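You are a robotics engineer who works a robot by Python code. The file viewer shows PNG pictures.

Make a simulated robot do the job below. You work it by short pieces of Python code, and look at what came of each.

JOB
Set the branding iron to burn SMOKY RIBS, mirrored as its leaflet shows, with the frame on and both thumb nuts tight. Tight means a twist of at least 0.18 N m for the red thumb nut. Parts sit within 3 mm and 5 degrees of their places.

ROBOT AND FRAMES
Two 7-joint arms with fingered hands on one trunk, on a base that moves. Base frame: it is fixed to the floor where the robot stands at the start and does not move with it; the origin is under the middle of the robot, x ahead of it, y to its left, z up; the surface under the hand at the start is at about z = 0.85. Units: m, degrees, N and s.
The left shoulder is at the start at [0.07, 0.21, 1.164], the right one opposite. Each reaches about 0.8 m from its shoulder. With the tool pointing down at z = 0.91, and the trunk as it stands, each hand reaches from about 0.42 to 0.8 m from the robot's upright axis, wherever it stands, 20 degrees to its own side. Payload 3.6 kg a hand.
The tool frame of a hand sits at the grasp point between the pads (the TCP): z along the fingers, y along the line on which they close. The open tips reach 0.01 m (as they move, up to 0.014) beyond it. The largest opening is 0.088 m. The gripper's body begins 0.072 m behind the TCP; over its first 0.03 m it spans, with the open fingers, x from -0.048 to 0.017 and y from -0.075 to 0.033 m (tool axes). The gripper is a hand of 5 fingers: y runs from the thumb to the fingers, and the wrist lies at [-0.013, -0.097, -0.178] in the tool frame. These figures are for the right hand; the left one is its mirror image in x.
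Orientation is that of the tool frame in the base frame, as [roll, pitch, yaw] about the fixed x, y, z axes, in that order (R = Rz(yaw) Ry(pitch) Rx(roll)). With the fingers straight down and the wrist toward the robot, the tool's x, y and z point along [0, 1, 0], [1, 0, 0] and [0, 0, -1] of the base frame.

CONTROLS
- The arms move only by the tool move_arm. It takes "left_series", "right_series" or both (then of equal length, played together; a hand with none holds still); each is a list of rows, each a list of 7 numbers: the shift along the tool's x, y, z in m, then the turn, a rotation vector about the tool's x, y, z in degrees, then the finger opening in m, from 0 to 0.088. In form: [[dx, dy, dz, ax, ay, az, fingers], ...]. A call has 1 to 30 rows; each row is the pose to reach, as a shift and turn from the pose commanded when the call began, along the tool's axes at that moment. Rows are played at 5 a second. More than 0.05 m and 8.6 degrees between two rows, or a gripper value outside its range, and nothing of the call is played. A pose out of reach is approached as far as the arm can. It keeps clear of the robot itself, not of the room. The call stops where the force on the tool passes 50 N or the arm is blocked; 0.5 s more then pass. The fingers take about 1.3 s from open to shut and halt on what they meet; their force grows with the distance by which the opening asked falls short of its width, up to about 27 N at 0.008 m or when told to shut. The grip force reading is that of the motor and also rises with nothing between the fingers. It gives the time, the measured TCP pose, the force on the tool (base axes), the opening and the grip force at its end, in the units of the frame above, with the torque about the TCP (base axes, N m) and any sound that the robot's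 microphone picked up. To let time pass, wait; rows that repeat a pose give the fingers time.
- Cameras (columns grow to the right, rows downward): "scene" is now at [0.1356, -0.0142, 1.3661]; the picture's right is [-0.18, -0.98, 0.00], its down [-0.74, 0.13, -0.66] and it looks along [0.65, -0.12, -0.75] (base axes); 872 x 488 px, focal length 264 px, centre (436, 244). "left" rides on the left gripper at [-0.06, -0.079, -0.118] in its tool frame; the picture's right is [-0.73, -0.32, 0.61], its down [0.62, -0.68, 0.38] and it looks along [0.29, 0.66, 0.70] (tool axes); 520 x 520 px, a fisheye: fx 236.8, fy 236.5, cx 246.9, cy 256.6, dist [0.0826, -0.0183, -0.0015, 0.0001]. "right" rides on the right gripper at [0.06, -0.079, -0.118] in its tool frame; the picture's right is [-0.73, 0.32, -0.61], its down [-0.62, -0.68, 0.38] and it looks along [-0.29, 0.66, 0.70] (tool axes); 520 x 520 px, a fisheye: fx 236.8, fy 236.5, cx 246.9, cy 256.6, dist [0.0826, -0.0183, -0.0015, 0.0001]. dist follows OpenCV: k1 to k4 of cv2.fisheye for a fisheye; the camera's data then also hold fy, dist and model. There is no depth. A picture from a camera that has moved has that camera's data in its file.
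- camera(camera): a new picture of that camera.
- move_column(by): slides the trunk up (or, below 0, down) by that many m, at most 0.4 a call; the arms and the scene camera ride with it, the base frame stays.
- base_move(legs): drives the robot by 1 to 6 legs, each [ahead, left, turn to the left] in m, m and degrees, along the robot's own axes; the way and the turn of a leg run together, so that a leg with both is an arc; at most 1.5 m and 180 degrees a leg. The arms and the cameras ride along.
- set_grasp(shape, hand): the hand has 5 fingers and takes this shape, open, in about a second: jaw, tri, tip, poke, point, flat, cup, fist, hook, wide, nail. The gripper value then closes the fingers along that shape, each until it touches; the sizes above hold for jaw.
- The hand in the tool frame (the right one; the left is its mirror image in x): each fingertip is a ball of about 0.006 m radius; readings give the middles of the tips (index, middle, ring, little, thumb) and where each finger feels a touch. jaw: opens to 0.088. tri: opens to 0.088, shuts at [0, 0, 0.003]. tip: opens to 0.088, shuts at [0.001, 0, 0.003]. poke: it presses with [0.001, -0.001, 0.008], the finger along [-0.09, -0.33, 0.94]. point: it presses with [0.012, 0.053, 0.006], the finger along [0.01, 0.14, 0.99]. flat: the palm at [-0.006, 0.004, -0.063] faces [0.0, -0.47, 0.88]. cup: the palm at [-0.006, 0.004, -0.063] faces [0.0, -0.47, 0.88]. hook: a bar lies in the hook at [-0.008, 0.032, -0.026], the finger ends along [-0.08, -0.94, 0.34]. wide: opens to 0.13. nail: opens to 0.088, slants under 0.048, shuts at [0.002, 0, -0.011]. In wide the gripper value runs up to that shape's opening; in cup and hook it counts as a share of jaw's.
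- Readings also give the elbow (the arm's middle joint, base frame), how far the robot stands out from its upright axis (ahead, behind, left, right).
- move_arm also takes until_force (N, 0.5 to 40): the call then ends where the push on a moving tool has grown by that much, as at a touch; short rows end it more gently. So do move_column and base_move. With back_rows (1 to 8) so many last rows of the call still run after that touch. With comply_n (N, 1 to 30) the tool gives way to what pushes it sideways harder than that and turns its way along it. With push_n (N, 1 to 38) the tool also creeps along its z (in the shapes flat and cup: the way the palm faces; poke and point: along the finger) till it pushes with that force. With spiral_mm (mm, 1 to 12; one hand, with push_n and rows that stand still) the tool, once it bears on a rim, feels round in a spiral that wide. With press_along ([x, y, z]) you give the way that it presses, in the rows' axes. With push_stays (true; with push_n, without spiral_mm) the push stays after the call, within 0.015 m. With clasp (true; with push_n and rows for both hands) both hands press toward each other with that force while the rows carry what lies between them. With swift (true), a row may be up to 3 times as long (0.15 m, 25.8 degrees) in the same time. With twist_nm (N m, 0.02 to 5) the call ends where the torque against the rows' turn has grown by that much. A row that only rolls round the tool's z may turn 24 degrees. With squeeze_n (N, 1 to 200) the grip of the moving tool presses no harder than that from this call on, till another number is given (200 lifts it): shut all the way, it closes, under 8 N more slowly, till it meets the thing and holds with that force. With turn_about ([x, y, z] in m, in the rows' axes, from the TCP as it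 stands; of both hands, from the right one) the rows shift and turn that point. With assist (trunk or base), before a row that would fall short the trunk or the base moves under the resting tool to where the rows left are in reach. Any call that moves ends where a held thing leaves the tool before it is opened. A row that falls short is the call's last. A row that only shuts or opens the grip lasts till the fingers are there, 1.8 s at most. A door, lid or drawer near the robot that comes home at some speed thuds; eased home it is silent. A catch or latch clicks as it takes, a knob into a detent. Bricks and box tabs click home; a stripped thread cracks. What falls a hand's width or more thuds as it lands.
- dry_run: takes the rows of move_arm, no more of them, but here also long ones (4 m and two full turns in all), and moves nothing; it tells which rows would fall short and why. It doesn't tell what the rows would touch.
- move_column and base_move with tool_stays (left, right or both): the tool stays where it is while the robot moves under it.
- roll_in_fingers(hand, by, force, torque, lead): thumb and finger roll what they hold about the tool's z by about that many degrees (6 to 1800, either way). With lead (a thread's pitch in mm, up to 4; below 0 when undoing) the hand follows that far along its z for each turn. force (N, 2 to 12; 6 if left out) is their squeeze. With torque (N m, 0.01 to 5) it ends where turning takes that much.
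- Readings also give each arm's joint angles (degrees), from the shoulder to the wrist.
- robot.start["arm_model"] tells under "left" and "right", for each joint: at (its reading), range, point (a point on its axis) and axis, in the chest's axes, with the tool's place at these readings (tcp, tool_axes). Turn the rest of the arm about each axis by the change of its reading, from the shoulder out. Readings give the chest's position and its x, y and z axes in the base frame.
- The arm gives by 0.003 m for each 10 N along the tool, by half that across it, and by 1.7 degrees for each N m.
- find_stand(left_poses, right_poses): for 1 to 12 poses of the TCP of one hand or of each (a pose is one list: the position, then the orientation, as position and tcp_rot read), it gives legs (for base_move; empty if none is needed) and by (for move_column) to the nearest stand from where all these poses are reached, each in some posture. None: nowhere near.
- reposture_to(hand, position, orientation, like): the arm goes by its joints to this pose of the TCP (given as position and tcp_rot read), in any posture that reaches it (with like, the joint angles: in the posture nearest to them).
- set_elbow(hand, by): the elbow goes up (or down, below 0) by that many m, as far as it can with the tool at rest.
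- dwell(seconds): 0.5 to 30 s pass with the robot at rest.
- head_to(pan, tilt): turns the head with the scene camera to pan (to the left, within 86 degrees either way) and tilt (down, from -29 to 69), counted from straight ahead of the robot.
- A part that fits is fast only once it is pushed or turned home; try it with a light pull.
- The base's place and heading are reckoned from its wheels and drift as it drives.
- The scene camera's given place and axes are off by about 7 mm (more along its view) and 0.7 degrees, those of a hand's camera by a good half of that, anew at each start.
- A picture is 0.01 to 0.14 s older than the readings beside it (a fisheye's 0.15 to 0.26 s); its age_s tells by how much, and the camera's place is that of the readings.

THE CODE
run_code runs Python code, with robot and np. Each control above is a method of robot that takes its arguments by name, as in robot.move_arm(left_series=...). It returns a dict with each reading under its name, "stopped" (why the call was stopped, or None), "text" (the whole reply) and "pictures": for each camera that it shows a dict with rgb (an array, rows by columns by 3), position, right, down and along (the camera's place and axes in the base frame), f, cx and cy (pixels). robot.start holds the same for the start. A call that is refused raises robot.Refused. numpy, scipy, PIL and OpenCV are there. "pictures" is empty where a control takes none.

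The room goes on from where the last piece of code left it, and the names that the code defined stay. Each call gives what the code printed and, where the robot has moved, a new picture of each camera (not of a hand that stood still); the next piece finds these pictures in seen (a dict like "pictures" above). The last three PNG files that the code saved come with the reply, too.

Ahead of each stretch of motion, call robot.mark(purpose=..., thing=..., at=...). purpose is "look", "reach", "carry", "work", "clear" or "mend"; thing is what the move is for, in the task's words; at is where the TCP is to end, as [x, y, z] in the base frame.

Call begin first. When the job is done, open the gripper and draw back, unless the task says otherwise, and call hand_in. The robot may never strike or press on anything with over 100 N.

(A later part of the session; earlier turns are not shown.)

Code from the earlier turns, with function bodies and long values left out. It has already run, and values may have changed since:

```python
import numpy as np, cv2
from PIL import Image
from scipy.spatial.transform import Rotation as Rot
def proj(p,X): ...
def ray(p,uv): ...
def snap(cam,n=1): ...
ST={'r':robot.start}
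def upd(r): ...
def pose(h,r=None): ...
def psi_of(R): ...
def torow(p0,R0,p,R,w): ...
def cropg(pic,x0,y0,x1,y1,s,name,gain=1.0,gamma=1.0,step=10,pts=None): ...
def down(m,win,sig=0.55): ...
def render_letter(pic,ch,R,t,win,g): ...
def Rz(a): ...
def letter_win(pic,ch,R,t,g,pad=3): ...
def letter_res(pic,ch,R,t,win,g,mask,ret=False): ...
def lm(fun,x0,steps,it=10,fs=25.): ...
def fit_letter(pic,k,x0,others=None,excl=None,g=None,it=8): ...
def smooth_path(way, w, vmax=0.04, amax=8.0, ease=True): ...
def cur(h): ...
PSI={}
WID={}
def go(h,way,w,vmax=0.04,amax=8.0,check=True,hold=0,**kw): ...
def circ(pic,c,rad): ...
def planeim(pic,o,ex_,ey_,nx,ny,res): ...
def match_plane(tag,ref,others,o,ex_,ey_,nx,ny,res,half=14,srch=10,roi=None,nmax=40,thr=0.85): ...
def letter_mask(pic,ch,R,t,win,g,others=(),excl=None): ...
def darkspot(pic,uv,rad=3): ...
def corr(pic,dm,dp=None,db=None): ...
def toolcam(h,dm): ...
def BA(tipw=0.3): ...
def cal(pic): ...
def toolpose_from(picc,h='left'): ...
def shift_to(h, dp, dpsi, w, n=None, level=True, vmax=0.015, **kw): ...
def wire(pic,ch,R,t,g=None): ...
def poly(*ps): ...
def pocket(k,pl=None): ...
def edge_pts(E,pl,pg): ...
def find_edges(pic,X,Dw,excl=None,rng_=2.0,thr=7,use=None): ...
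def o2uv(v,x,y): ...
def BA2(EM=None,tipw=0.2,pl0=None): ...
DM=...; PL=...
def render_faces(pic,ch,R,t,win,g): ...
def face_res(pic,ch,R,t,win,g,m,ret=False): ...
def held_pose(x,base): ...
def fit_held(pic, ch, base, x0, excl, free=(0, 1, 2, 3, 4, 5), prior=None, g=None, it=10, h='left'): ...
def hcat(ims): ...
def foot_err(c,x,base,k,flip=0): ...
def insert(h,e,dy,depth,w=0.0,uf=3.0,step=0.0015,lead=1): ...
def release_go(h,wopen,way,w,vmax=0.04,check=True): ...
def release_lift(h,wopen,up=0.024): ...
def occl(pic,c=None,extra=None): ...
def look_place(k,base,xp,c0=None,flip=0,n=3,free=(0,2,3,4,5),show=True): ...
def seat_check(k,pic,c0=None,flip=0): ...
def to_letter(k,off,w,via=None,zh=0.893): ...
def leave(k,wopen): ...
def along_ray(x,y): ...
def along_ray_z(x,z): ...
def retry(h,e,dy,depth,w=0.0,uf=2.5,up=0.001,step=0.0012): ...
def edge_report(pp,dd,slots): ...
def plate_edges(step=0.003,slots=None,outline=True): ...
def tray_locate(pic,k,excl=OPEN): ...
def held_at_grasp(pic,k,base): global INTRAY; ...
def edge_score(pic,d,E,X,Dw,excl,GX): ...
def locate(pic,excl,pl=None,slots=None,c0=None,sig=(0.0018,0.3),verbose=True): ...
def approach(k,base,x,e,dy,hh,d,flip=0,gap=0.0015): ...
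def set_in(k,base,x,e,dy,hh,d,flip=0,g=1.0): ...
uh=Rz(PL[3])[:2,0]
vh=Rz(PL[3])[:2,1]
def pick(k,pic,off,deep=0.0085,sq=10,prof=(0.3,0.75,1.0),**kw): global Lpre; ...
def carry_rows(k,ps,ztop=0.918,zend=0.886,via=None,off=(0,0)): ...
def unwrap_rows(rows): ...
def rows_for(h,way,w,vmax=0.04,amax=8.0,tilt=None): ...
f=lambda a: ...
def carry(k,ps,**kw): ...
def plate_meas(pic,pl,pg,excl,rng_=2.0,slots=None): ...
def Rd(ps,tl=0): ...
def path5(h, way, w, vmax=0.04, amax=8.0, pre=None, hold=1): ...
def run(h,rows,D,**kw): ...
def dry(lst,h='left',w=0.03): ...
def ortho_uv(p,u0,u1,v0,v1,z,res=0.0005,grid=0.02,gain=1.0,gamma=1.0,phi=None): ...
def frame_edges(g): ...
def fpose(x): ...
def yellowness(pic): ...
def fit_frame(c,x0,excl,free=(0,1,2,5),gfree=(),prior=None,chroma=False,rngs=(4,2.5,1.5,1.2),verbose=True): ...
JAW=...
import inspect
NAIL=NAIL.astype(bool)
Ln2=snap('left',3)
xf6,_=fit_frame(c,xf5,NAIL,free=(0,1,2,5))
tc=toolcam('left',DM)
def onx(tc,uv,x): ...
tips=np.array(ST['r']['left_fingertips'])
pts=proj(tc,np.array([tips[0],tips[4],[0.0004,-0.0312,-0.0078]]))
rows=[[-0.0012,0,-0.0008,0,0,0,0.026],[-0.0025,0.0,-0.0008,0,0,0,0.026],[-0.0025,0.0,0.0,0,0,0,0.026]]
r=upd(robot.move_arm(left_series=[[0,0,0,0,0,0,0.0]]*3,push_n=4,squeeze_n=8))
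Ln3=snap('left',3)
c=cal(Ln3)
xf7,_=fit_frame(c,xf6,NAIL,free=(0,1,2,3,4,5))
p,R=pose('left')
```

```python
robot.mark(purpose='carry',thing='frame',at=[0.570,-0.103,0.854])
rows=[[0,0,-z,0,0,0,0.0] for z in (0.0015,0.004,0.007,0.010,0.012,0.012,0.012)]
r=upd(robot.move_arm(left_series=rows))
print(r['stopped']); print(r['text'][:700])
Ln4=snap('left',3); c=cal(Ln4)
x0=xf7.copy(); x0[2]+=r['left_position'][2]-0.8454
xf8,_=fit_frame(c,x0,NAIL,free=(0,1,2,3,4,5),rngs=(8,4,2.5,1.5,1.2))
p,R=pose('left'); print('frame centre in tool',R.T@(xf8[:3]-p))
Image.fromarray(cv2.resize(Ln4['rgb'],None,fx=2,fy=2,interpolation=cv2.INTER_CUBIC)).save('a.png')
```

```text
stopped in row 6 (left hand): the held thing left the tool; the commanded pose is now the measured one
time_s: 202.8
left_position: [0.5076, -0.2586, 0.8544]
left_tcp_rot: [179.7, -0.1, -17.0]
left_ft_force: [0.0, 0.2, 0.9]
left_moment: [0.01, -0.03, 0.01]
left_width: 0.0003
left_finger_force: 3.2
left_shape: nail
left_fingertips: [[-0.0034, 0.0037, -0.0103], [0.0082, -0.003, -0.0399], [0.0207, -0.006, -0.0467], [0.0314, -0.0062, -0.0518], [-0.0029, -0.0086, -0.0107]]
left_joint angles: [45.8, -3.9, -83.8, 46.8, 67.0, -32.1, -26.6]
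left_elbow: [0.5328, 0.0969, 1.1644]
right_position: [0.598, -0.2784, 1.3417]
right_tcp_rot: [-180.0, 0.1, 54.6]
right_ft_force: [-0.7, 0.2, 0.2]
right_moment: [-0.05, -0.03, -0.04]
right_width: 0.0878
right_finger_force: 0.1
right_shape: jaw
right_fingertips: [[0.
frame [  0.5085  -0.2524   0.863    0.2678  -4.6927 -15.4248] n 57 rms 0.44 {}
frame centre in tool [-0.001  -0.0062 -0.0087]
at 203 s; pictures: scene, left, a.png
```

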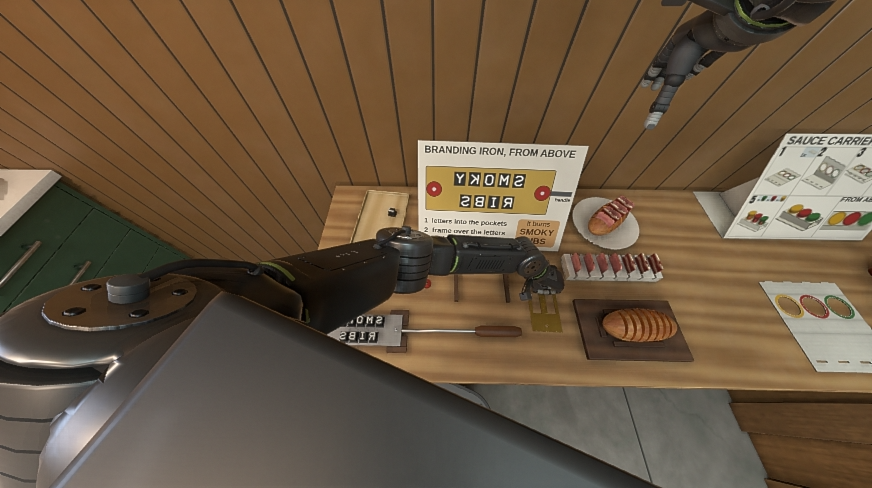

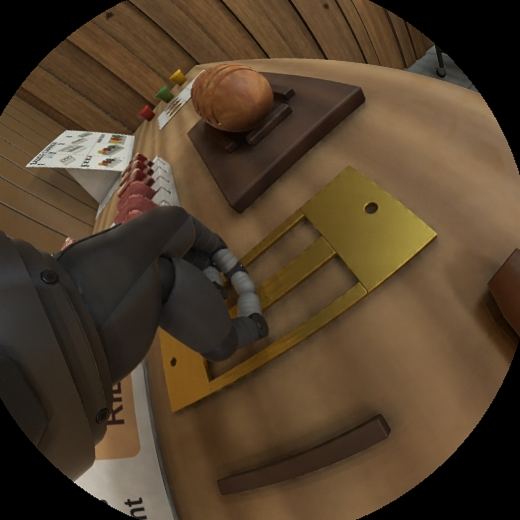

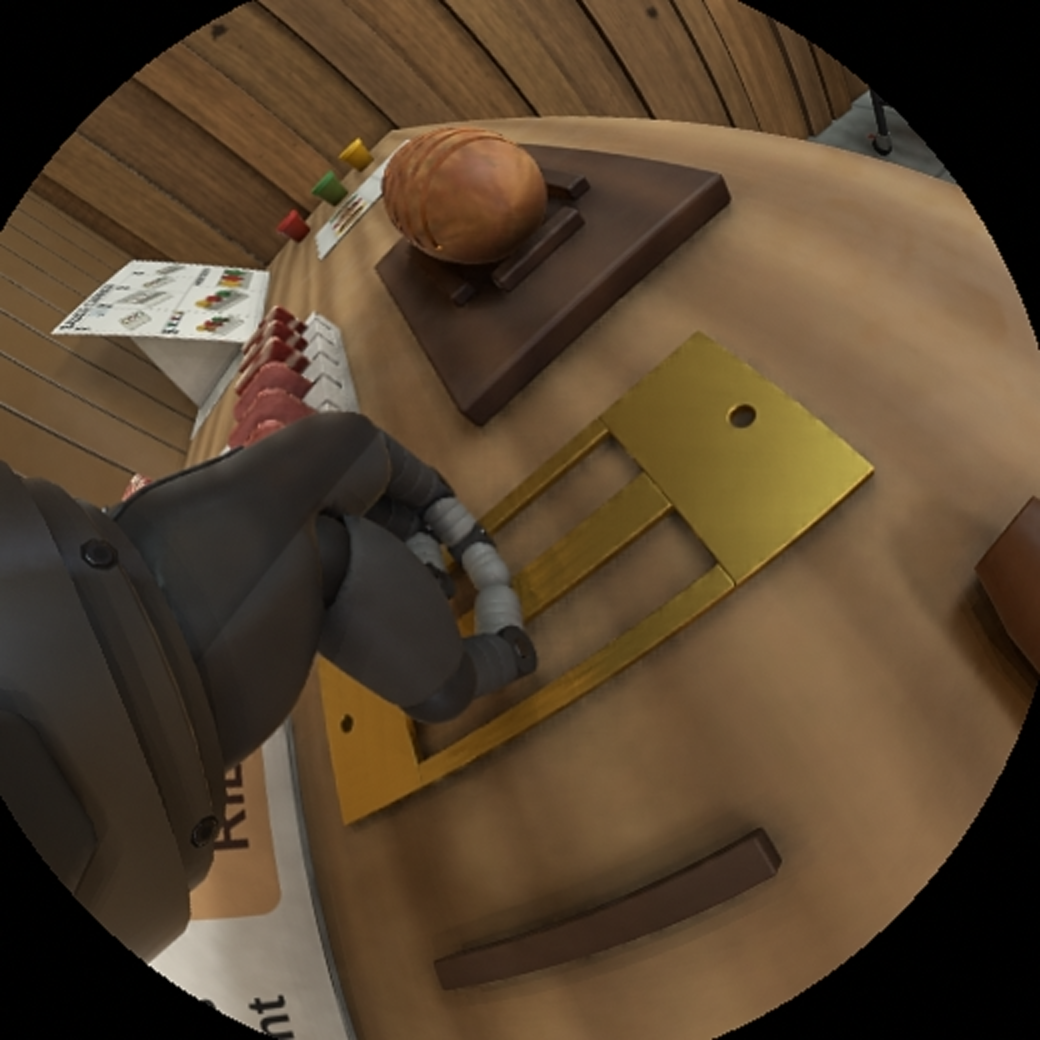

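```python
c=cal(Ln4)
NAIL2=NAIL.copy(); NAIL2[255:330,225:270]=True
xf8,_=fit_frame(c,[0.5076,-0.257,0.8525,0,0,-16.9],NAIL2,free=(0,1,2,5),rngs=(6,4,2.5,1.5,1.2))
Sc=snap('scene',3)
o=ortho_uv(Sc,0.2,0.75,-0.35,0.45,0.8485,0.001,1.2)
print(type(o),getattr(o,'shape',None))
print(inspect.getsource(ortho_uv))
def UV(u,v,z=0): return u*np.r_[uh[:2],0]+v*np.r_[vh[:2],0]+np.array([0,0,z])
for u in (0.5,0.45,0.40,0.36,0.32,0.29):
    print(u,dry([[*UV(u,-0.122,0.85),-104.3]]))
```

```text
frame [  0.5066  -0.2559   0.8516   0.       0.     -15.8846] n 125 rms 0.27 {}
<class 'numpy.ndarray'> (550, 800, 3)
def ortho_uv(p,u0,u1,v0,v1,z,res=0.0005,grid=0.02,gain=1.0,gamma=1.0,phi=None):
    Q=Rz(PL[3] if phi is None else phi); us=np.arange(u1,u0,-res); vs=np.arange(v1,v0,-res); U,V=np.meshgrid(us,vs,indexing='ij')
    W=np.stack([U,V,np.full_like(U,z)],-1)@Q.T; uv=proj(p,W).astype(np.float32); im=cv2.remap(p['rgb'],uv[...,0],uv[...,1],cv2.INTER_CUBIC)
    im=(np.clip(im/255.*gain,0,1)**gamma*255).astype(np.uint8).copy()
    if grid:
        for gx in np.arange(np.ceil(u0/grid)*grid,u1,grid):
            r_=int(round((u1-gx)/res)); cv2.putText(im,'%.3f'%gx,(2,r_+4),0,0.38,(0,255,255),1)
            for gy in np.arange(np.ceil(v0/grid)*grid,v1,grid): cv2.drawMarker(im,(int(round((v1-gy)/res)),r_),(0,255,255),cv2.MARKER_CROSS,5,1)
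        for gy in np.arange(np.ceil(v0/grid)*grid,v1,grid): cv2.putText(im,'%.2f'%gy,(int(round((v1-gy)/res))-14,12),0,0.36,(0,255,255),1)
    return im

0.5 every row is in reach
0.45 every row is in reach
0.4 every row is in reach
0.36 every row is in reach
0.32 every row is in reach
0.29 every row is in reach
at 203 s; pictures: scene
```

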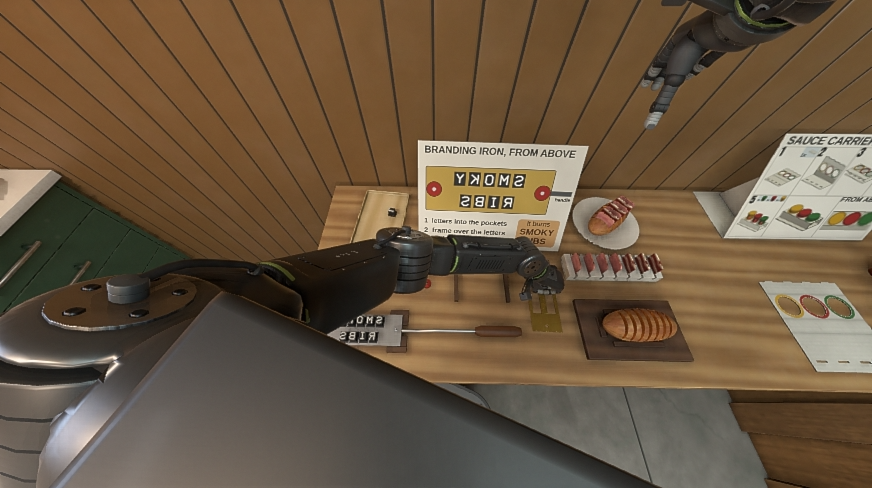

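```python
o=ortho_uv(Sc,0.26,0.72,-0.32,0.2,0.8485,0.0005,0.04,1.2); Image.fromarray(o).save('a.png')
o=ortho_uv(cal(Ln4),0.26,0.72,-0.32,0.2,0.8485,0.0005,0.04,1.3); Image.fromarray(o).save('b.png')
```

```text
at 203 s; pictures: a.png, b.png
```

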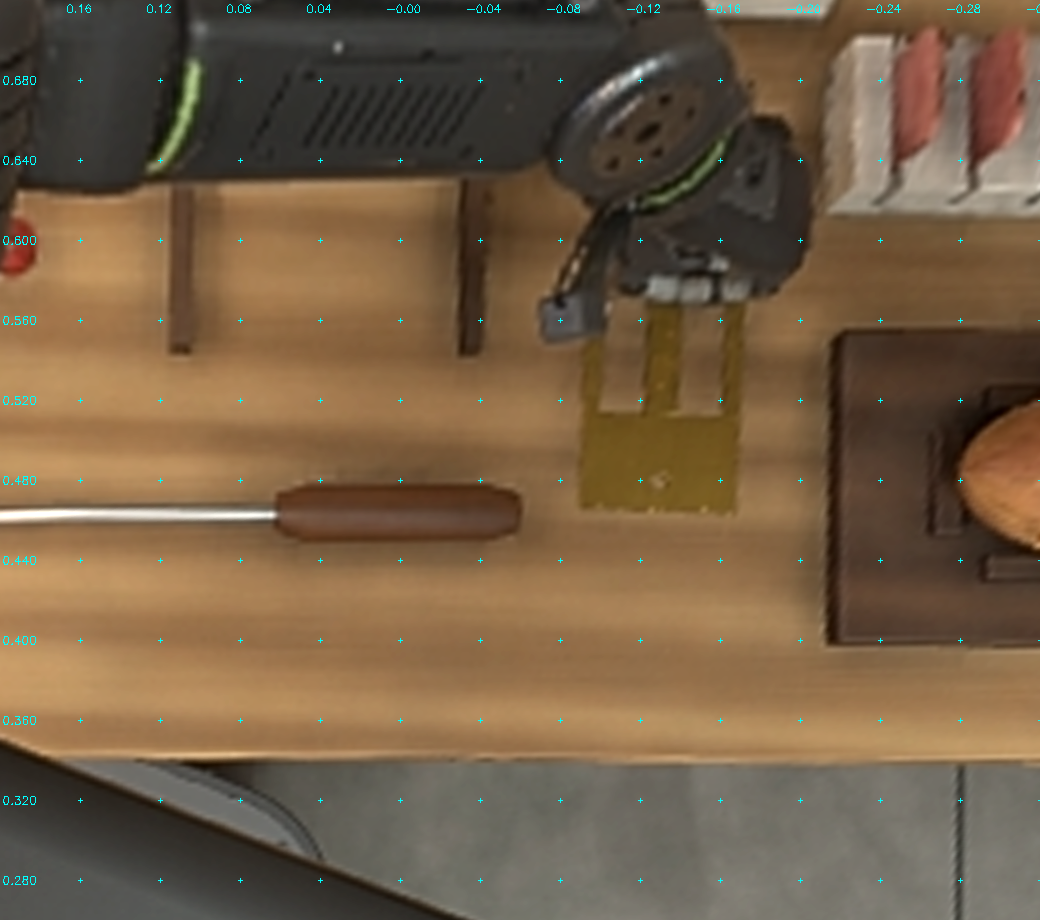

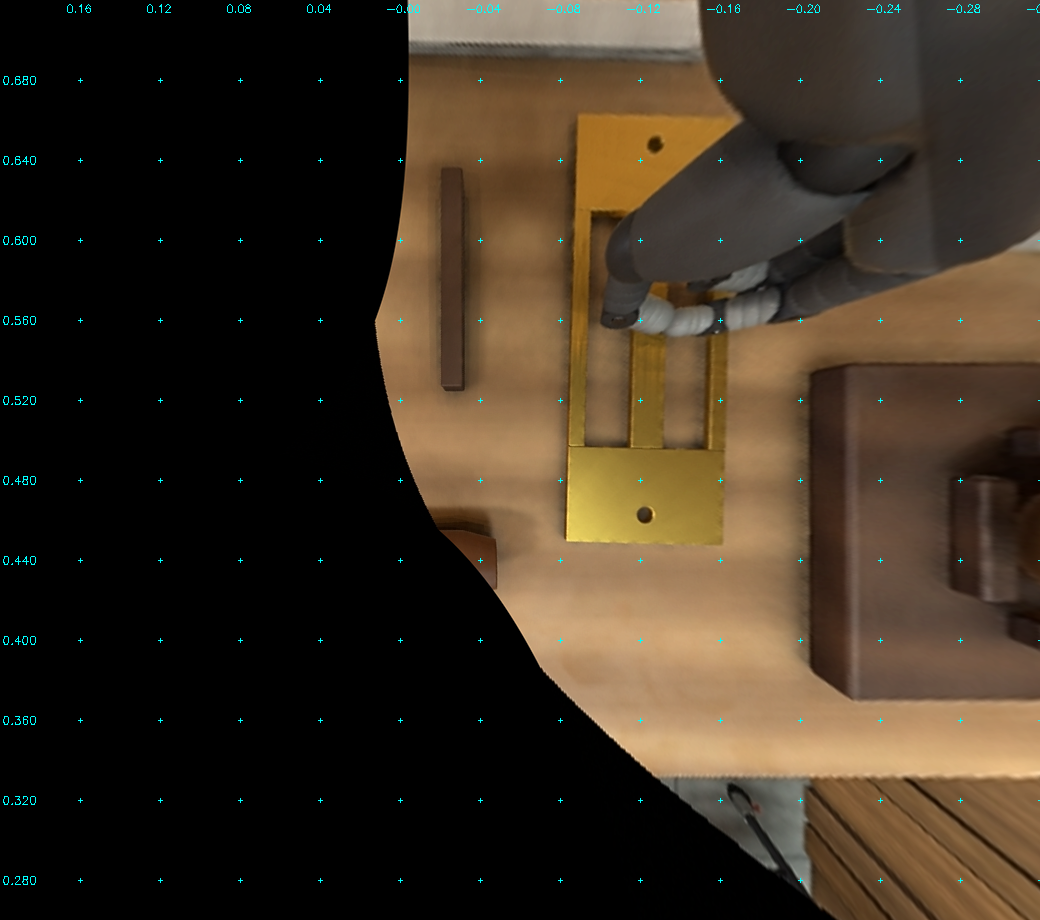

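```python
for ps in (-104.3,-112,-118,-122):
    a=np.array([np.cos(np.radians(ps+90)),np.sin(np.radians(ps+90)),0])
    C=UV(0.348,-0.121,0.846); G=C-0.036*a; G[2]=0.853
    PLc=np.array(PL[:3]); E=PLc-0.036*np.r_[vh[:2],0]
    lst=[[*UV(0.554,-0.122,0.846),-106],[*UV(0.45,-0.122,0.846),(ps-106)/2],[*C,ps],[*(C+[0,0,0.03]),ps],[*(G+[0,0,0.02]),ps],[*G,ps],[*UV(0.36,-0.11,0.885),ps+5],[*UV(0.42,0.0,0.92),-75],[*UV(0.44,0.15,0.92),-40],[E[0],E[1],0.91,-14.3],[E[0],E[1],0.865,-14.3]]
    print(ps,dry(lst))
tc=toolcam('left',DM)
for x in (0.006,0.008,0.010): print(onx(tc,np.array([222,290.]),x))
```

```text
-104.3 every row is in reach
-112 every row is in reach
-118 every row is in reach
-122 every row is in reach
[ 0.006   0.0044 -0.0214]
[ 0.008   0.0069 -0.0184]
[ 0.01    0.0095 -0.0154]
at 203 s; pictures: scene
```

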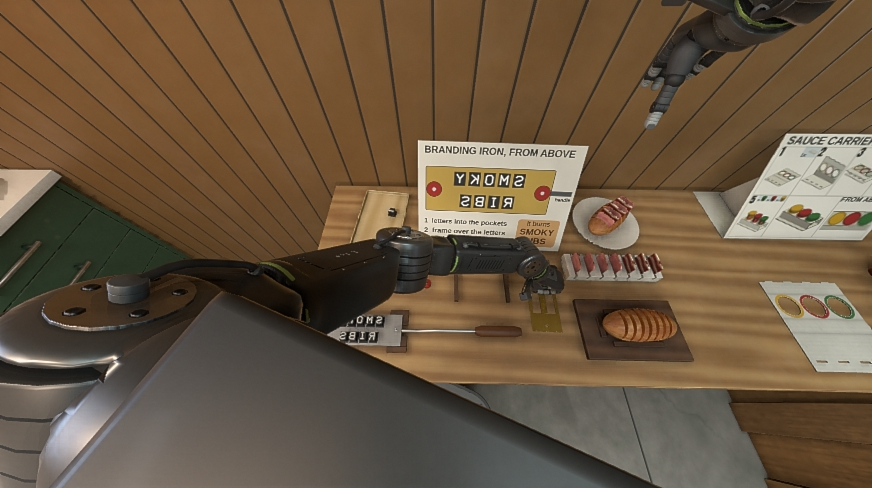

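```python
robot.mark(purpose='mend',thing='frame',at=[*map(float,UV(0.348,-0.121,0.846))])
p,R=pose('left'); e=R.T@(xf8[:3]-p); print(e)
dx,dy=float(e[0]+0.003),float(e[1]+0.001)
rows=[[dx*0.5,dy*0.5,0,0,0,-0.5,0.012],[dx,dy,0.0005,0,0,-1,0.024],[dx,dy,0.002,0,0,-1,0.024],[dx,dy,0.004,0,0,-1,0.024]]+[[dx,dy,float(z),0,0,-1,0.024] for z in np.arange(0.0055,0.0131,0.0015)]
r=upd(robot.move_arm(left_series=rows,until_force=3))
print(r['stopped']); print(r['text'][:560])
r=upd(robot.move_arm(left_series=[[0,0,0,0,0,0,0.024]]*2+[[0,0,0,0,0,0,0.0]]*2,push_n=5,squeeze_n=5)); WID['left']=0.0
print(r['stopped']); print(r['text'][:640])
Ln5=snap('left',3); c=cal(Ln5)
xf9,_=fit_frame(c,xf8,NAIL2,free=(0,1,2,5))
p,R=pose('left'); print('frame centre in tool',R.T@(xf9[:3]-p))
```

```text
[-0.0017 -0.0023  0.0028]
stopped in row 9 (left hand): the force on the tool changed by as much as was asked; the commanded pose now lies on the row's line, as far along as the tool got
time_s: 205.2
left_position: [0.5112, -0.2569, 0.8472]
left_tcp_rot: [179.9, 0.1, -15.9]
left_ft_force: [0.2, 0.1, 1.7]
left_moment: [0.06, -0.03, 0.05]
left_width: 0.0238
left_finger_force: 0.1
left_shape: nail
left_fingertips: [[-0.0022, 0.0183, -0.0107], [0.0073, -0.0029, -0.0398], [0.0208, -0.0062, -0.0456], [0.0314, -0.0062, -0.0518], [-0.0019, -0.0183, -0.0126]]
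left_touch: [-, -, -, -, [-0.0012, -0.0304, -0.0079]]
left_joint angles: [45.1, -4.7, -83.4, 44.6, 67.0, -31.2, -27.1]
left_elbow: [0.5265, 0.097, 1.1583]
right_position: [0.598, -0.2784, 1
None
time_s: 206.8
left_position: [0.5102, -0.2571, 0.8447]
left_tcp_rot: [179.8, 0.2, -15.8]
left_ft_force: [0.6, -0.6, 4.3]
left_mean force: [-0.38, -0.4, 2.94]
left_moment: [0.0, 0.04, -0.04]
left_width: 0.0133
left_finger_force: 4.7
left_shape: nail
left_fingertips: [[-0.0027, 0.0119, -0.0103], [0.0075, -0.003, -0.0418], [0.0209, -0.006, -0.0491], [0.0303, -0.0072, -0.0526], [-0.0016, -0.014, -0.0123]]
left_touch: [[-0.0019, 0.0065, -0.0068], -, -, -, [-0.0022, -0.0093, -0.0089]]
left_joint angles: [45.0, -5.1, -83.1, 43.6, 67.8, -31.0, -28.2]
left_elbow: [0.5249, 0.096, 1.1592]
right_position: [0.5975, -0.2785, 1.342]
right_tcp_rot:
frame [  0.5068  -0.2555   0.8523   0.       0.     -15.9471] n 127 rms 0.26 {}
frame centre in tool [-0.0037 -0.0006 -0.0076]
at 207 s; pictures: scene, left
```

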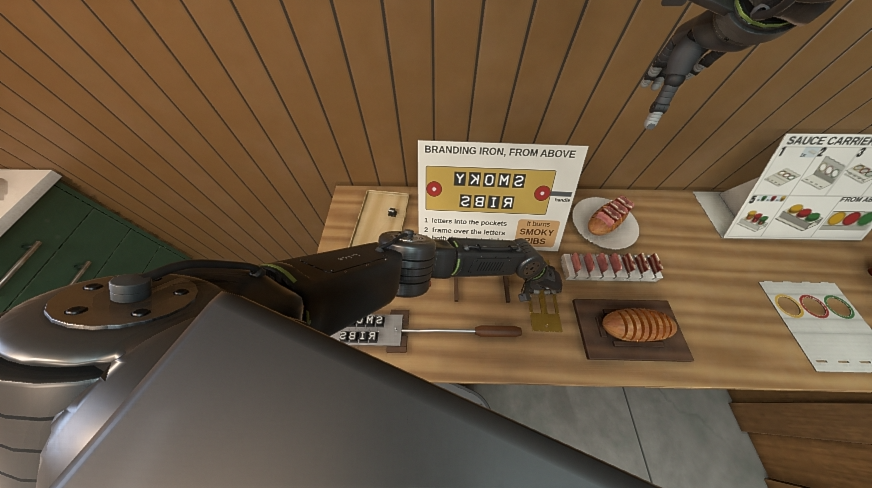

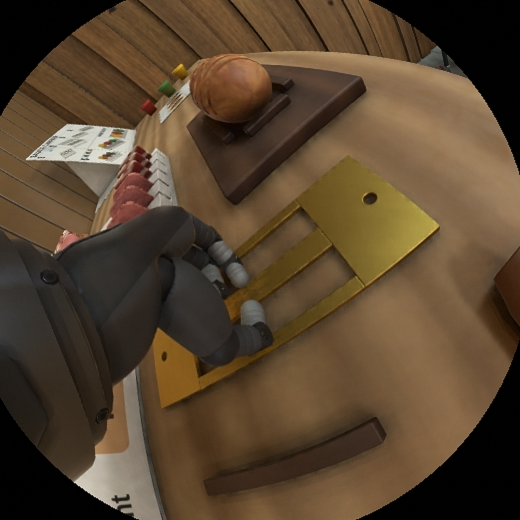

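```python
p0,R0_=pose('left'); d=UV(-0.18,0.002); n=20
inc=np.ones(n); inc[:2]=[0.35,0.7]; inc[-2:]=[0.7,0.35]; S=np.cumsum(inc)/inc.sum()
dtool=R0_.T@d; dtool[2]=0
rows=[[*map(float,dtool*s),0.0,0.0,float(11*s**1.5),0.0] for s in S]
r=upd(robot.move_arm(left_series=rows,push_n=5,squeeze_n=5)); PSI['left']=psi_of(pose('left')[1])
print(r['stopped']); print(r['text'][:700])
Ls1=snap('left',3); c=cal(Ls1); p,R=pose('left')
x0=np.r_[p+R@np.array([-0.0037,-0.0006,-0.0076]),0,0,PSI['left']+90]
xs1,_=fit_frame(c,x0,NAIL2,free=(0,1,2,5),rngs=(8,5,2.5,1.5,1.2))
print('frame centre in tool',R.T@(xs1[:3]-p),'u,v',xs1[:2]@uh[:2],xs1[:2]@vh[:2])
o=ortho_uv(c,0.22,0.52,-0.3,0.0,0.8492,0.0004,0.02,1.3); Image.fromarray(o).save('a.png')
```

```text
None
time_s: 211.5
left_position: [0.3377, -0.2095, 0.8451]
left_tcp_rot: [179.6, -0.1, -27.0]
left_ft_force: [2.4, -2.1, 4.4]
left_moment: [0.04, 0.0, 0.0]
left_width: 0.0123
left_finger_force: 4.8
left_shape: nail
left_fingertips: [[-0.0033, 0.0109, -0.011], [0.0077, -0.0017, -0.0484], [0.0208, -0.0045, -0.0545], [0.0303, -0.0045, -0.058], [-0.0016, -0.014, -0.0123]]
left_touch: [[-0.0034, 0.0074, -0.0074], -, -, -, [-0.0007, -0.0085, -0.0083]]
left_joint angles: [33.6, -2.9, -89.8, 69.9, 35.8, -38.4, -2.1]
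left_elbow: [0.4931, 0.1328, 1.1173]
right_position: [0.5981, -0.2783, 1.3417]
right_tcp_rot: [-179.9, -0.1, 54.6]
right_ft_force: [0.2, -0.5, 0.3]
right_moment: [0.01, -0.01, -0.02]
right_w
frame [  0.3353  -0.2068   0.8517   0.       0.     -25.5881] n 135 rms 0.27 {}
frame centre in tool [-0.0034 -0.0012 -0.0066] u,v 0.3760237529307535 -0.11747376689139606
at 211 s; pictures: scene, left, a.png
```

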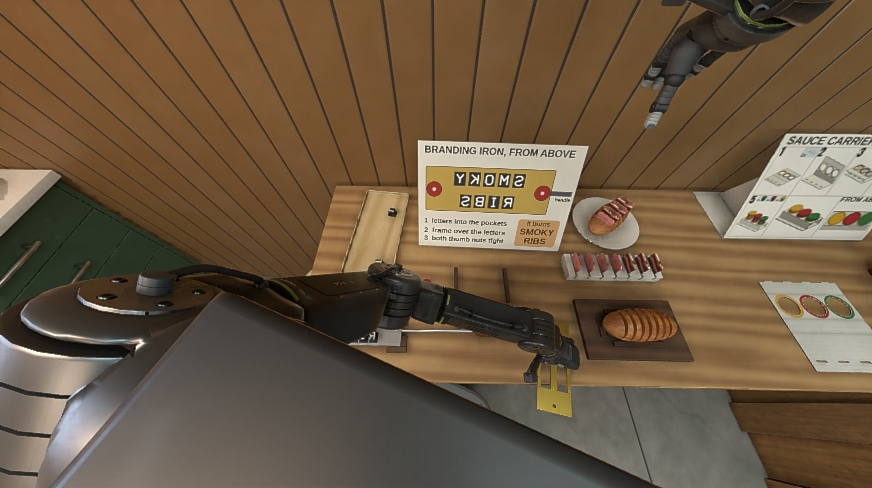

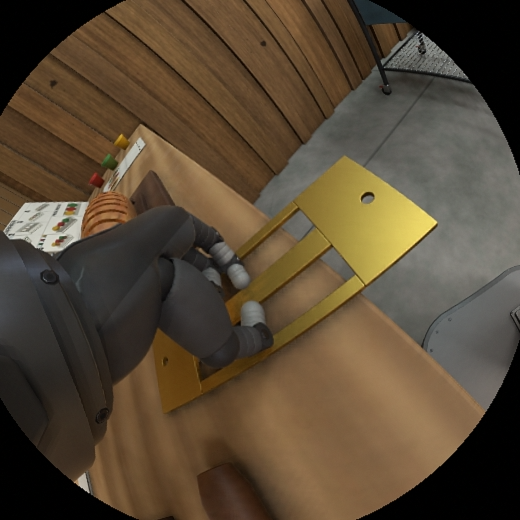

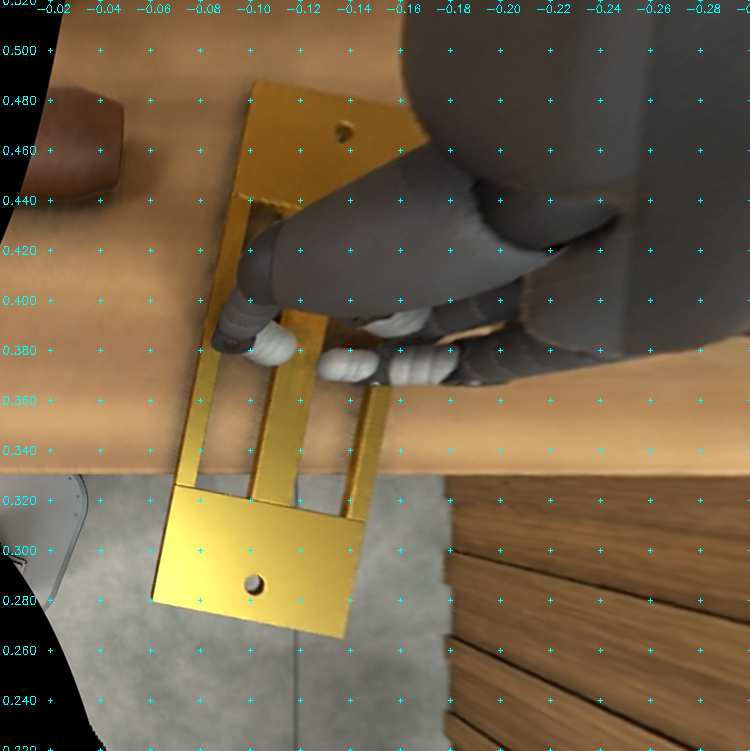

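```python
p0,R0_=pose('left'); d=UV(-0.028,0.0)
dtool=R0_.T@d; dtool[2]=0
rows=[[*map(float,dtool*s),0.0,0.0,float(3.5*s),0.0] for s in (0.15,0.4,0.65,0.88,1.0,1.0)]
r=upd(robot.move_arm(left_series=rows,push_n=4,squeeze_n=5)); PSI['left']=psi_of(pose('left')[1])
print(r['stopped']); print(r['text'][:600])
Ls2=snap('left',3); c=cal(Ls2); p,R=pose('left')
x0=np.r_[p+R@np.array([-0.0034,-0.0012,-0.007]),0,0,PSI['left']+91.4]
xs2,_=fit_frame(c,x0,NAIL2,free=(0,1,2,5),rngs=(8,5,2.5,1.5,1.2))
print('frame centre in tool',R.T@(xs2[:3]-p),'u,v',xs2[:2]@uh[:2],xs2[:2]@vh[:2])
o=ortho_uv(c,0.22,0.52,-0.3,0.0,xs2[2]-0.003,0.0004,0.02,1.3); Image.fromarray(o).save('a.png')
```

```text
None
time_s: 213.2
left_position: [0.3099, -0.203, 0.8452]
left_tcp_rot: [179.8, 0.1, -30.4]
left_ft_force: [2.2, -0.8, 2.9]
left_moment: [0.0, 0.04, 0.02]
left_width: 0.012
left_finger_force: 4.8
left_shape: nail
left_fingertips: [[-0.0027, 0.0097, -0.0104], [0.0077, -0.0017, -0.0484], [0.0208, -0.0045, -0.0545], [0.0303, -0.0045, -0.058], [-0.003, -0.0138, -0.012]]
left_touch: [[-0.0022, 0.0055, -0.0072], -, -, -, [-0.0024, -0.0086, -0.0084]]
left_joint angles: [32.5, -4.1, -91.5, 70.8, 35.5, -39.2, -3.1]
left_elbow: [0.4883, 0.1296, 1.1157]
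right_position: [0.5979, -0.2784, 1.3418]
right_tcp_rot
frame [  0.3075  -0.2      0.8523   0.       0.     -26.9854] n 124 rms 0.19 {}
frame centre in tool [-0.0036 -0.0013 -0.0071] u,v 0.3474415874406288 -0.11774637441852123
at 213 s; pictures: scene, left, a.png
```

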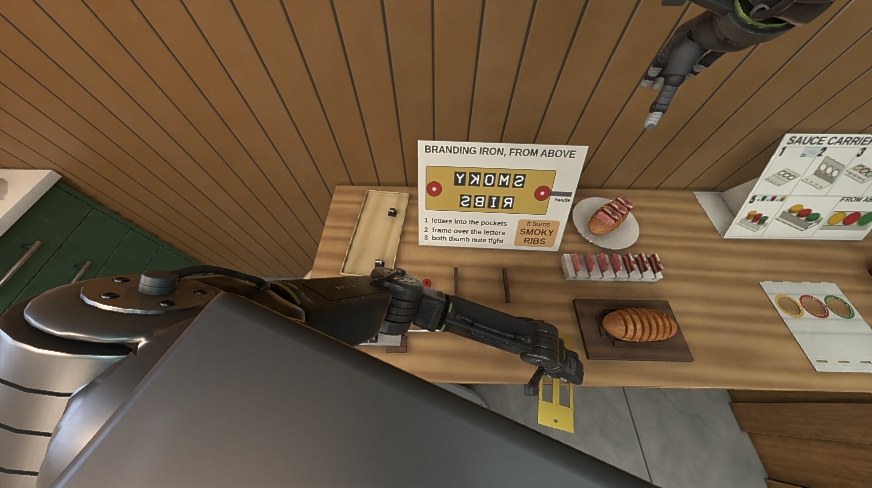

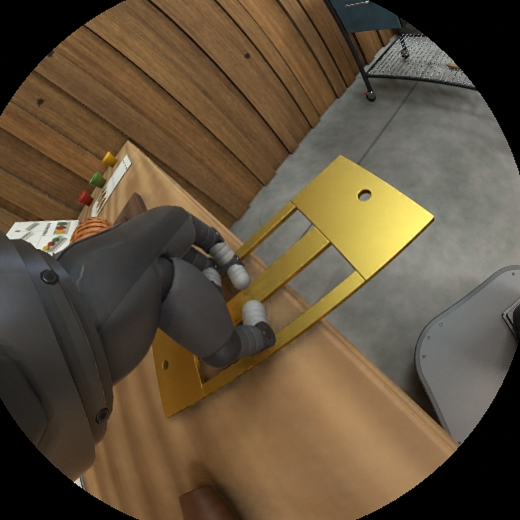

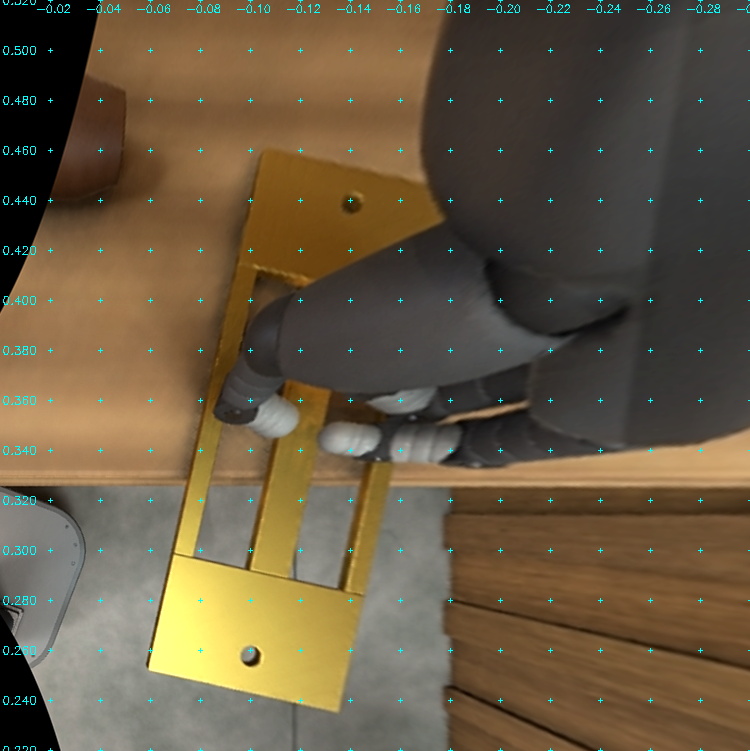

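```python
def Rd2(ps,ty=0,tx=0): return Rd(ps,ty)@Rot.from_euler('x',tx,degrees=True).as_matrix()
robot.mark(purpose='reach',thing='frame',at=[0.274,-0.183,0.851])
a_=np.array([np.cos(np.radians(xs2[5])),np.sin(np.radians(xs2[5])),0]); psg=xs2[5]-90
G=np.r_[xs2[:2],0]-0.038*a_
p0,R0_=pose('left')
pre=[[0,0,0,0,0,0,0.023],[0,0,-0.003,0,0,0,0.024],[0,0,-0.009,0,0,0,0.024]]
rows=pre+[torow(p0,R0_,np.r_[(p0+(G-p0)*s)[:2],z],Rd(PSI['left']+(psg-PSI['left'])*s,-7*s),0.024) for s,z in ((0.12,0.863),(0.45,0.871),(0.8,0.875),(1,0.876),(1,0.876))]
print(robot.dry_run(left_series=rows)['text'].split('\n')[0])
r=upd(robot.move_arm(left_series=rows)); print(r['stopped'],r['left_position'],r['left_tcp_rot']); PSI['left']=psg
r=upd(robot.set_grasp(shape='jaw',hand='left')); WID['left']=0.088
print(r['text'][:520])
Lg=snap('left',3); c=cal(Lg); p,R=pose('left')
xg,_=fit_frame(c,xs2,JAW,free=(0,1,2,5),rngs=(8,5,2.5,1.5,1.2))
print('frame centre in tool',R.T@(xg[:3]-p),'u,v',xg[:2]@uh[:2],xg[:2]@vh[:2])
o=ortho_uv(c,0.22,0.52,-0.3,0.0,xg[2]-0.003,0.0004,0.02,1.3); Image.fromarray(o).save('a.png')
```

```text
every row is in reach
None [0.2716, -0.183, 0.8749] [179.9, 6.7, -27.0]
time_s: 216.9
left_position: [0.2722, -0.1829, 0.8733]
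left_tcp_rot: [179.8, 6.7, -27.1]
left_ft_force: [0.5, 0.2, 0.7]
left_moment: [0.02, 0.01, -0.02]
left_width: 0.0793
left_finger_force: 0.1
left_shape: jaw
left_fingertips: [[-0.0043, 0.0479, 0.0018], [0.0091, 0.0443, 0.004], [0.023, 0.0442, 0.0013], [0.0362, 0.0397, -0.0128], [-0.0016, -0.0491, 0.0017]]
left_joint angles: [29.4, -2.3, -89.3, 80.4, 33.3, -46.5, 4.7]
left_elbow: [0.4809, 0.1434, 1.105]
right_position: [0.5977, -0.2784, 1.3418]
right_tcp_rot: [-1
frame [  0.3094  -0.2003   0.852    0.       0.     -26.9355] n 132 rms 0.22 {}
frame centre in tool [ 0.0433 -0.0015  0.0164] u,v 0.3493400800118612 -0.1175826145138452
at 217 s; pictures: scene, left, a.png
```

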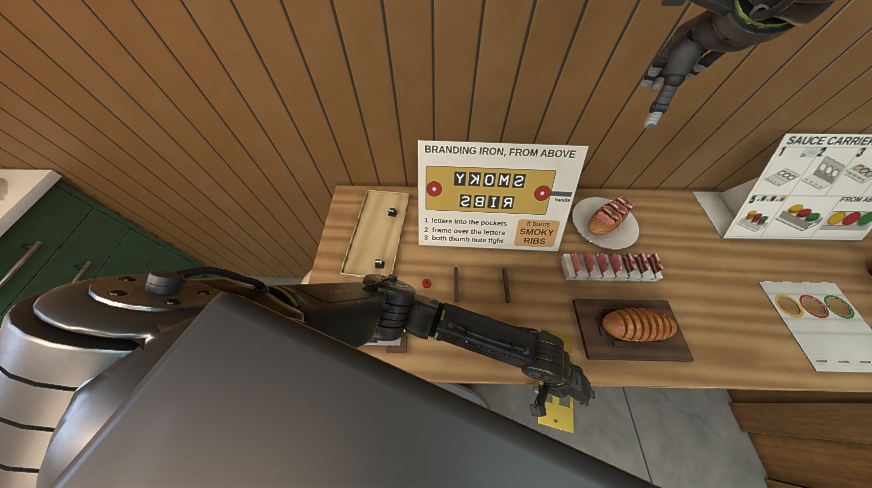

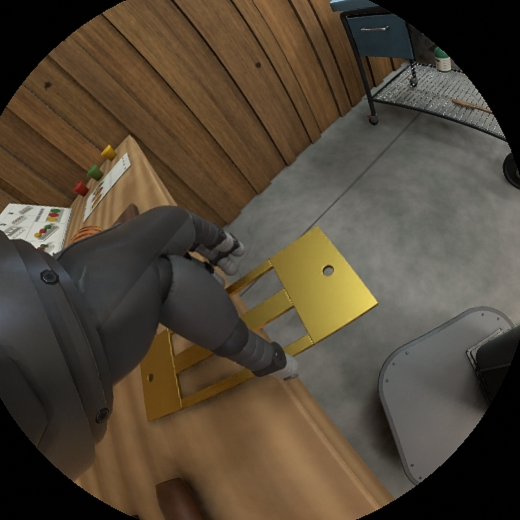

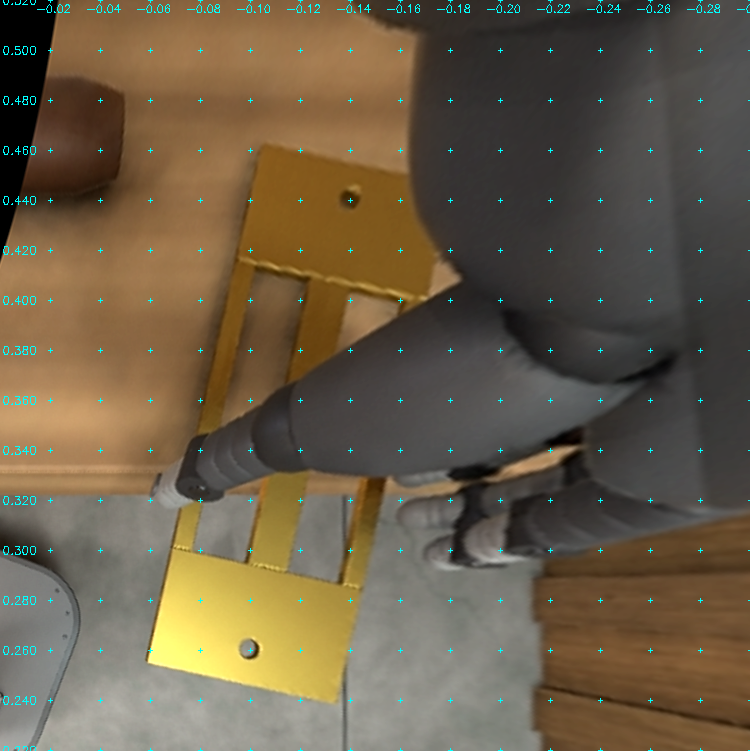

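```python
p0,R0_=pose('left')
a_=np.array([np.cos(np.radians(xg[5])),np.sin(np.radians(xg[5])),0]); psg=xg[5]-90
G=np.r_[xg[:2],0]-0.0395*a_; G[2]=0.8525
rows=[torow(p0,R0_,np.r_[(p0+(G-p0)*min(1,2*s))[:2],p0[2]+(G[2]-p0[2])*s],Rd2(psg,-6.7,-1.1*min(1,2*s)),0.088) for s in (0.1,0.25,0.45,0.65,0.8,0.92,1.0,1.0)]
r=upd(robot.move_arm(left_series=rows,until_force=3)); print(r['stopped']); print(r['text'][:520])
Lg2=snap('left',3); c=cal(Lg2); p,R=pose('left')
xg2,_=fit_frame(c,xg,JAW,free=(0,1,2,5),rngs=(8,5,2.5,1.5,1.2))
Rf,tf=fpose(xg2); pc,Rc=toolpose_from(c)
print('tips in frame axes (z up from its top)\n',((np.array(r['left_fingertips'])@R.T+p-tf)@Rf*1000).round(1))
Image.fromarray(cv2.resize(Lg2['rgb'],None,fx=2,fy=2,interpolation=cv2.INTER_CUBIC)).save('a.png')
```

```text
None
time_s: 219.0
left_position: [0.2743, -0.1823, 0.8536]
left_tcp_rot: [179.2, 6.6, -27.1]
left_ft_force: [0.7, 0.6, 0.0]
left_moment: [0.01, -0.01, 0.02]
left_width: 0.087
left_finger_force: 0.1
left_shape: jaw
left_fingertips: [[-0.005, 0.0493, 0.0017], [0.0083, 0.0493, 0.0026], [0.0231, 0.0496, 0.0009], [0.0366, 0.048, -0.0158], [-0.0009, -0.05, 0.0008]]
left_joint angles: [28.4, -2.6, -89.8, 76.2, 34.0, -42.2, 2.4]
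left_elbow: [0.4759, 0.1438, 1.1027]
right_position: [0.5978, -0.2783, 1.3418]
right_tcp_rot: [-179
frame [  0.3082  -0.2008   0.8514   0.       0.     -26.9134] n 115 rms 0.27 {}
tips in frame axes (z up from its top)
 [[-43.9 -48.1   1.8]
 [-30.8 -48.2  -0.6]
 [-15.9 -48.5  -0.6]
 [ -0.5 -46.7  14.4]
 [-39.5  51.2   0.8]]
at 219 s; pictures: scene, left, a.png
```

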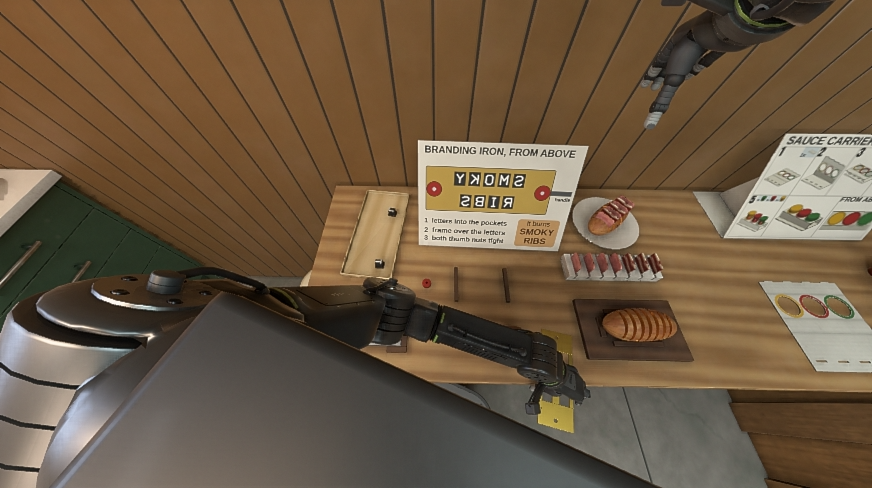

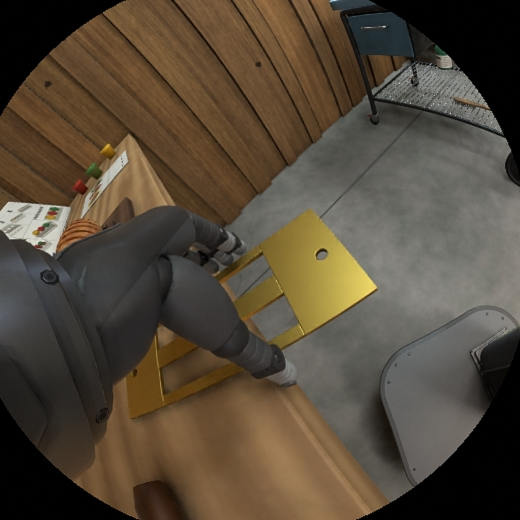

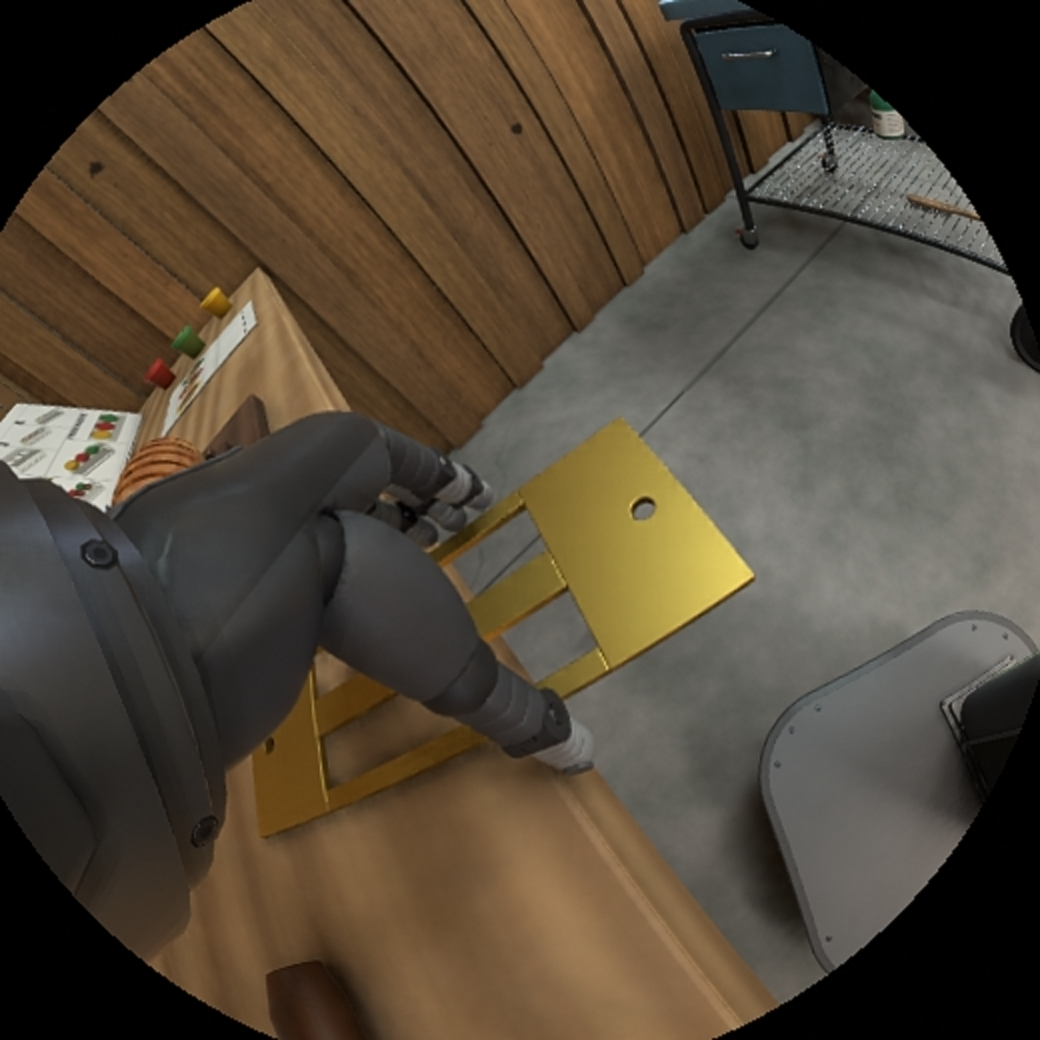

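```python
p0,R0_=pose('left'); d=R0_.T@np.array([0,0,-0.0026])+np.array([0,0.0008,0])
rows=[[*map(float,d*s),0,0,0,w] for s,w in ((0.5,0.088),(1,0.085),(1,0.082),(1,0.082))]
r=upd(robot.move_arm(left_series=rows,until_force=3)); print(r['stopped']); print(r['text'][:520])
Lg3=snap('left',3); c=cal(Lg3); p,R=pose('left')
xg3,_=fit_frame(c,xg2,JAW,free=(0,1,2,5))
Rf,tf=fpose(xg3)
T=((np.array(r['left_fingertips'])@R.T+p-tf)@Rf*1000).round(1); print('tips in frame axes (z up from its top)\n',T)
if r['stopped'] is None and T[4,2]<-1.2 and T[0,2]<-0.5:
    r=upd(robot.move_arm(left_series=[[0,0,0,0,0,0,w] for w in (0.077,0.060,0.060,0.060)],squeeze_n=200)); WID['left']=0.060
    print(r['stopped']); print(r['text'][:700])
    Lg4=snap('left',3); c=cal(Lg4); p,R=pose('left')
    xg4,_=fit_frame(c,xg3,JAW,free=(0,1,2,3,4,5))
    Image.fromarray(cv2.resize(Lg4['rgb'],None,fx=2,fy=2,interpolation=cv2.INTER_CUBIC)).save('a.png')
```

```text
None
time_s: 220.4
left_position: [0.2729, -0.1816, 0.851]
left_tcp_rot: [179.2, 6.6, -27.1]
left_ft_force: [0.3, -1.1, -0.2]
left_mean force: [0.24, 0.07, -0.04]
left_moment: [0.02, 0.01, 0.01]
left_width: 0.0804
left_finger_force: 0.0
left_shape: jaw
left_fingertips: [[-0.0053, 0.0471, 0.0033], [0.0096, 0.0474, 0.0033], [0.0235, 0.0485, 0.0016], [0.0366, 0.0461, -0.0155], [-0.0004, -0.047, 0.0022]]
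left_joint angles: [28.3, -2.9, -89.9, 75.3, 34.1, -41.6, 2.1]
left_elbow: [0.4752, 0.145, 1.1037]
right_position: [0.597
frame [  0.3081  -0.1988   0.8524   0.       0.     -26.8866] n 109 rms 0.27 {}
tips in frame axes (z up from its top)
 [[-44.9 -47.7  -3.4]
 [-30.1 -48.1  -5.1]
 [-16.1 -49.2  -5. ]
 [ -1.1 -46.6  10.4]
 [-39.7  46.4  -4.2]]
None
time_s: 221.9
left_position: [0.2749, -0.1825, 0.8492]
left_tcp_rot: [179.3, 6.8, -27.2]
left_ft_force: [0.0, 0.8, -0.7]
left_mean force: [-0.08, -0.12, 0.06]
left_moment: [0.05, -0.05, -0.02]
left_width: 0.0723
left_finger_force: 26.9
left_shape: jaw
left_fingertips: [[-0.0055, 0.0402, 0.0034], [0.0102, 0.0387, 0.0026], [0.023, 0.0405, 0.0003], [0.0363, 0.0377, -0.0113], [-0.0014, -0.0431, 0.0029]]
left_touch: [[-0.006, 0.0379, 0.0019], [0.0088, 0.0371, -0.0003], [0.0236, 0.0366, -0.0021], [0.0367, 0.0368, -0.0069], [-0.0006, -0.0381, -0.0035]]
left_joint angles: [28.4, -3.0, -90.0, 75.1, 34.4, -41.6, 1.9]
left_elbow: [0.4748, 0.1445, 1.1031]
right_position: [0.5979, -0.2784, 1.3418]
right_
frame [  0.3085  -0.199    0.8526  -0.3416   0.0462 -26.4987] n 111 rms 0.24 {}
at 222 s; pictures: scene, left, a.png
```

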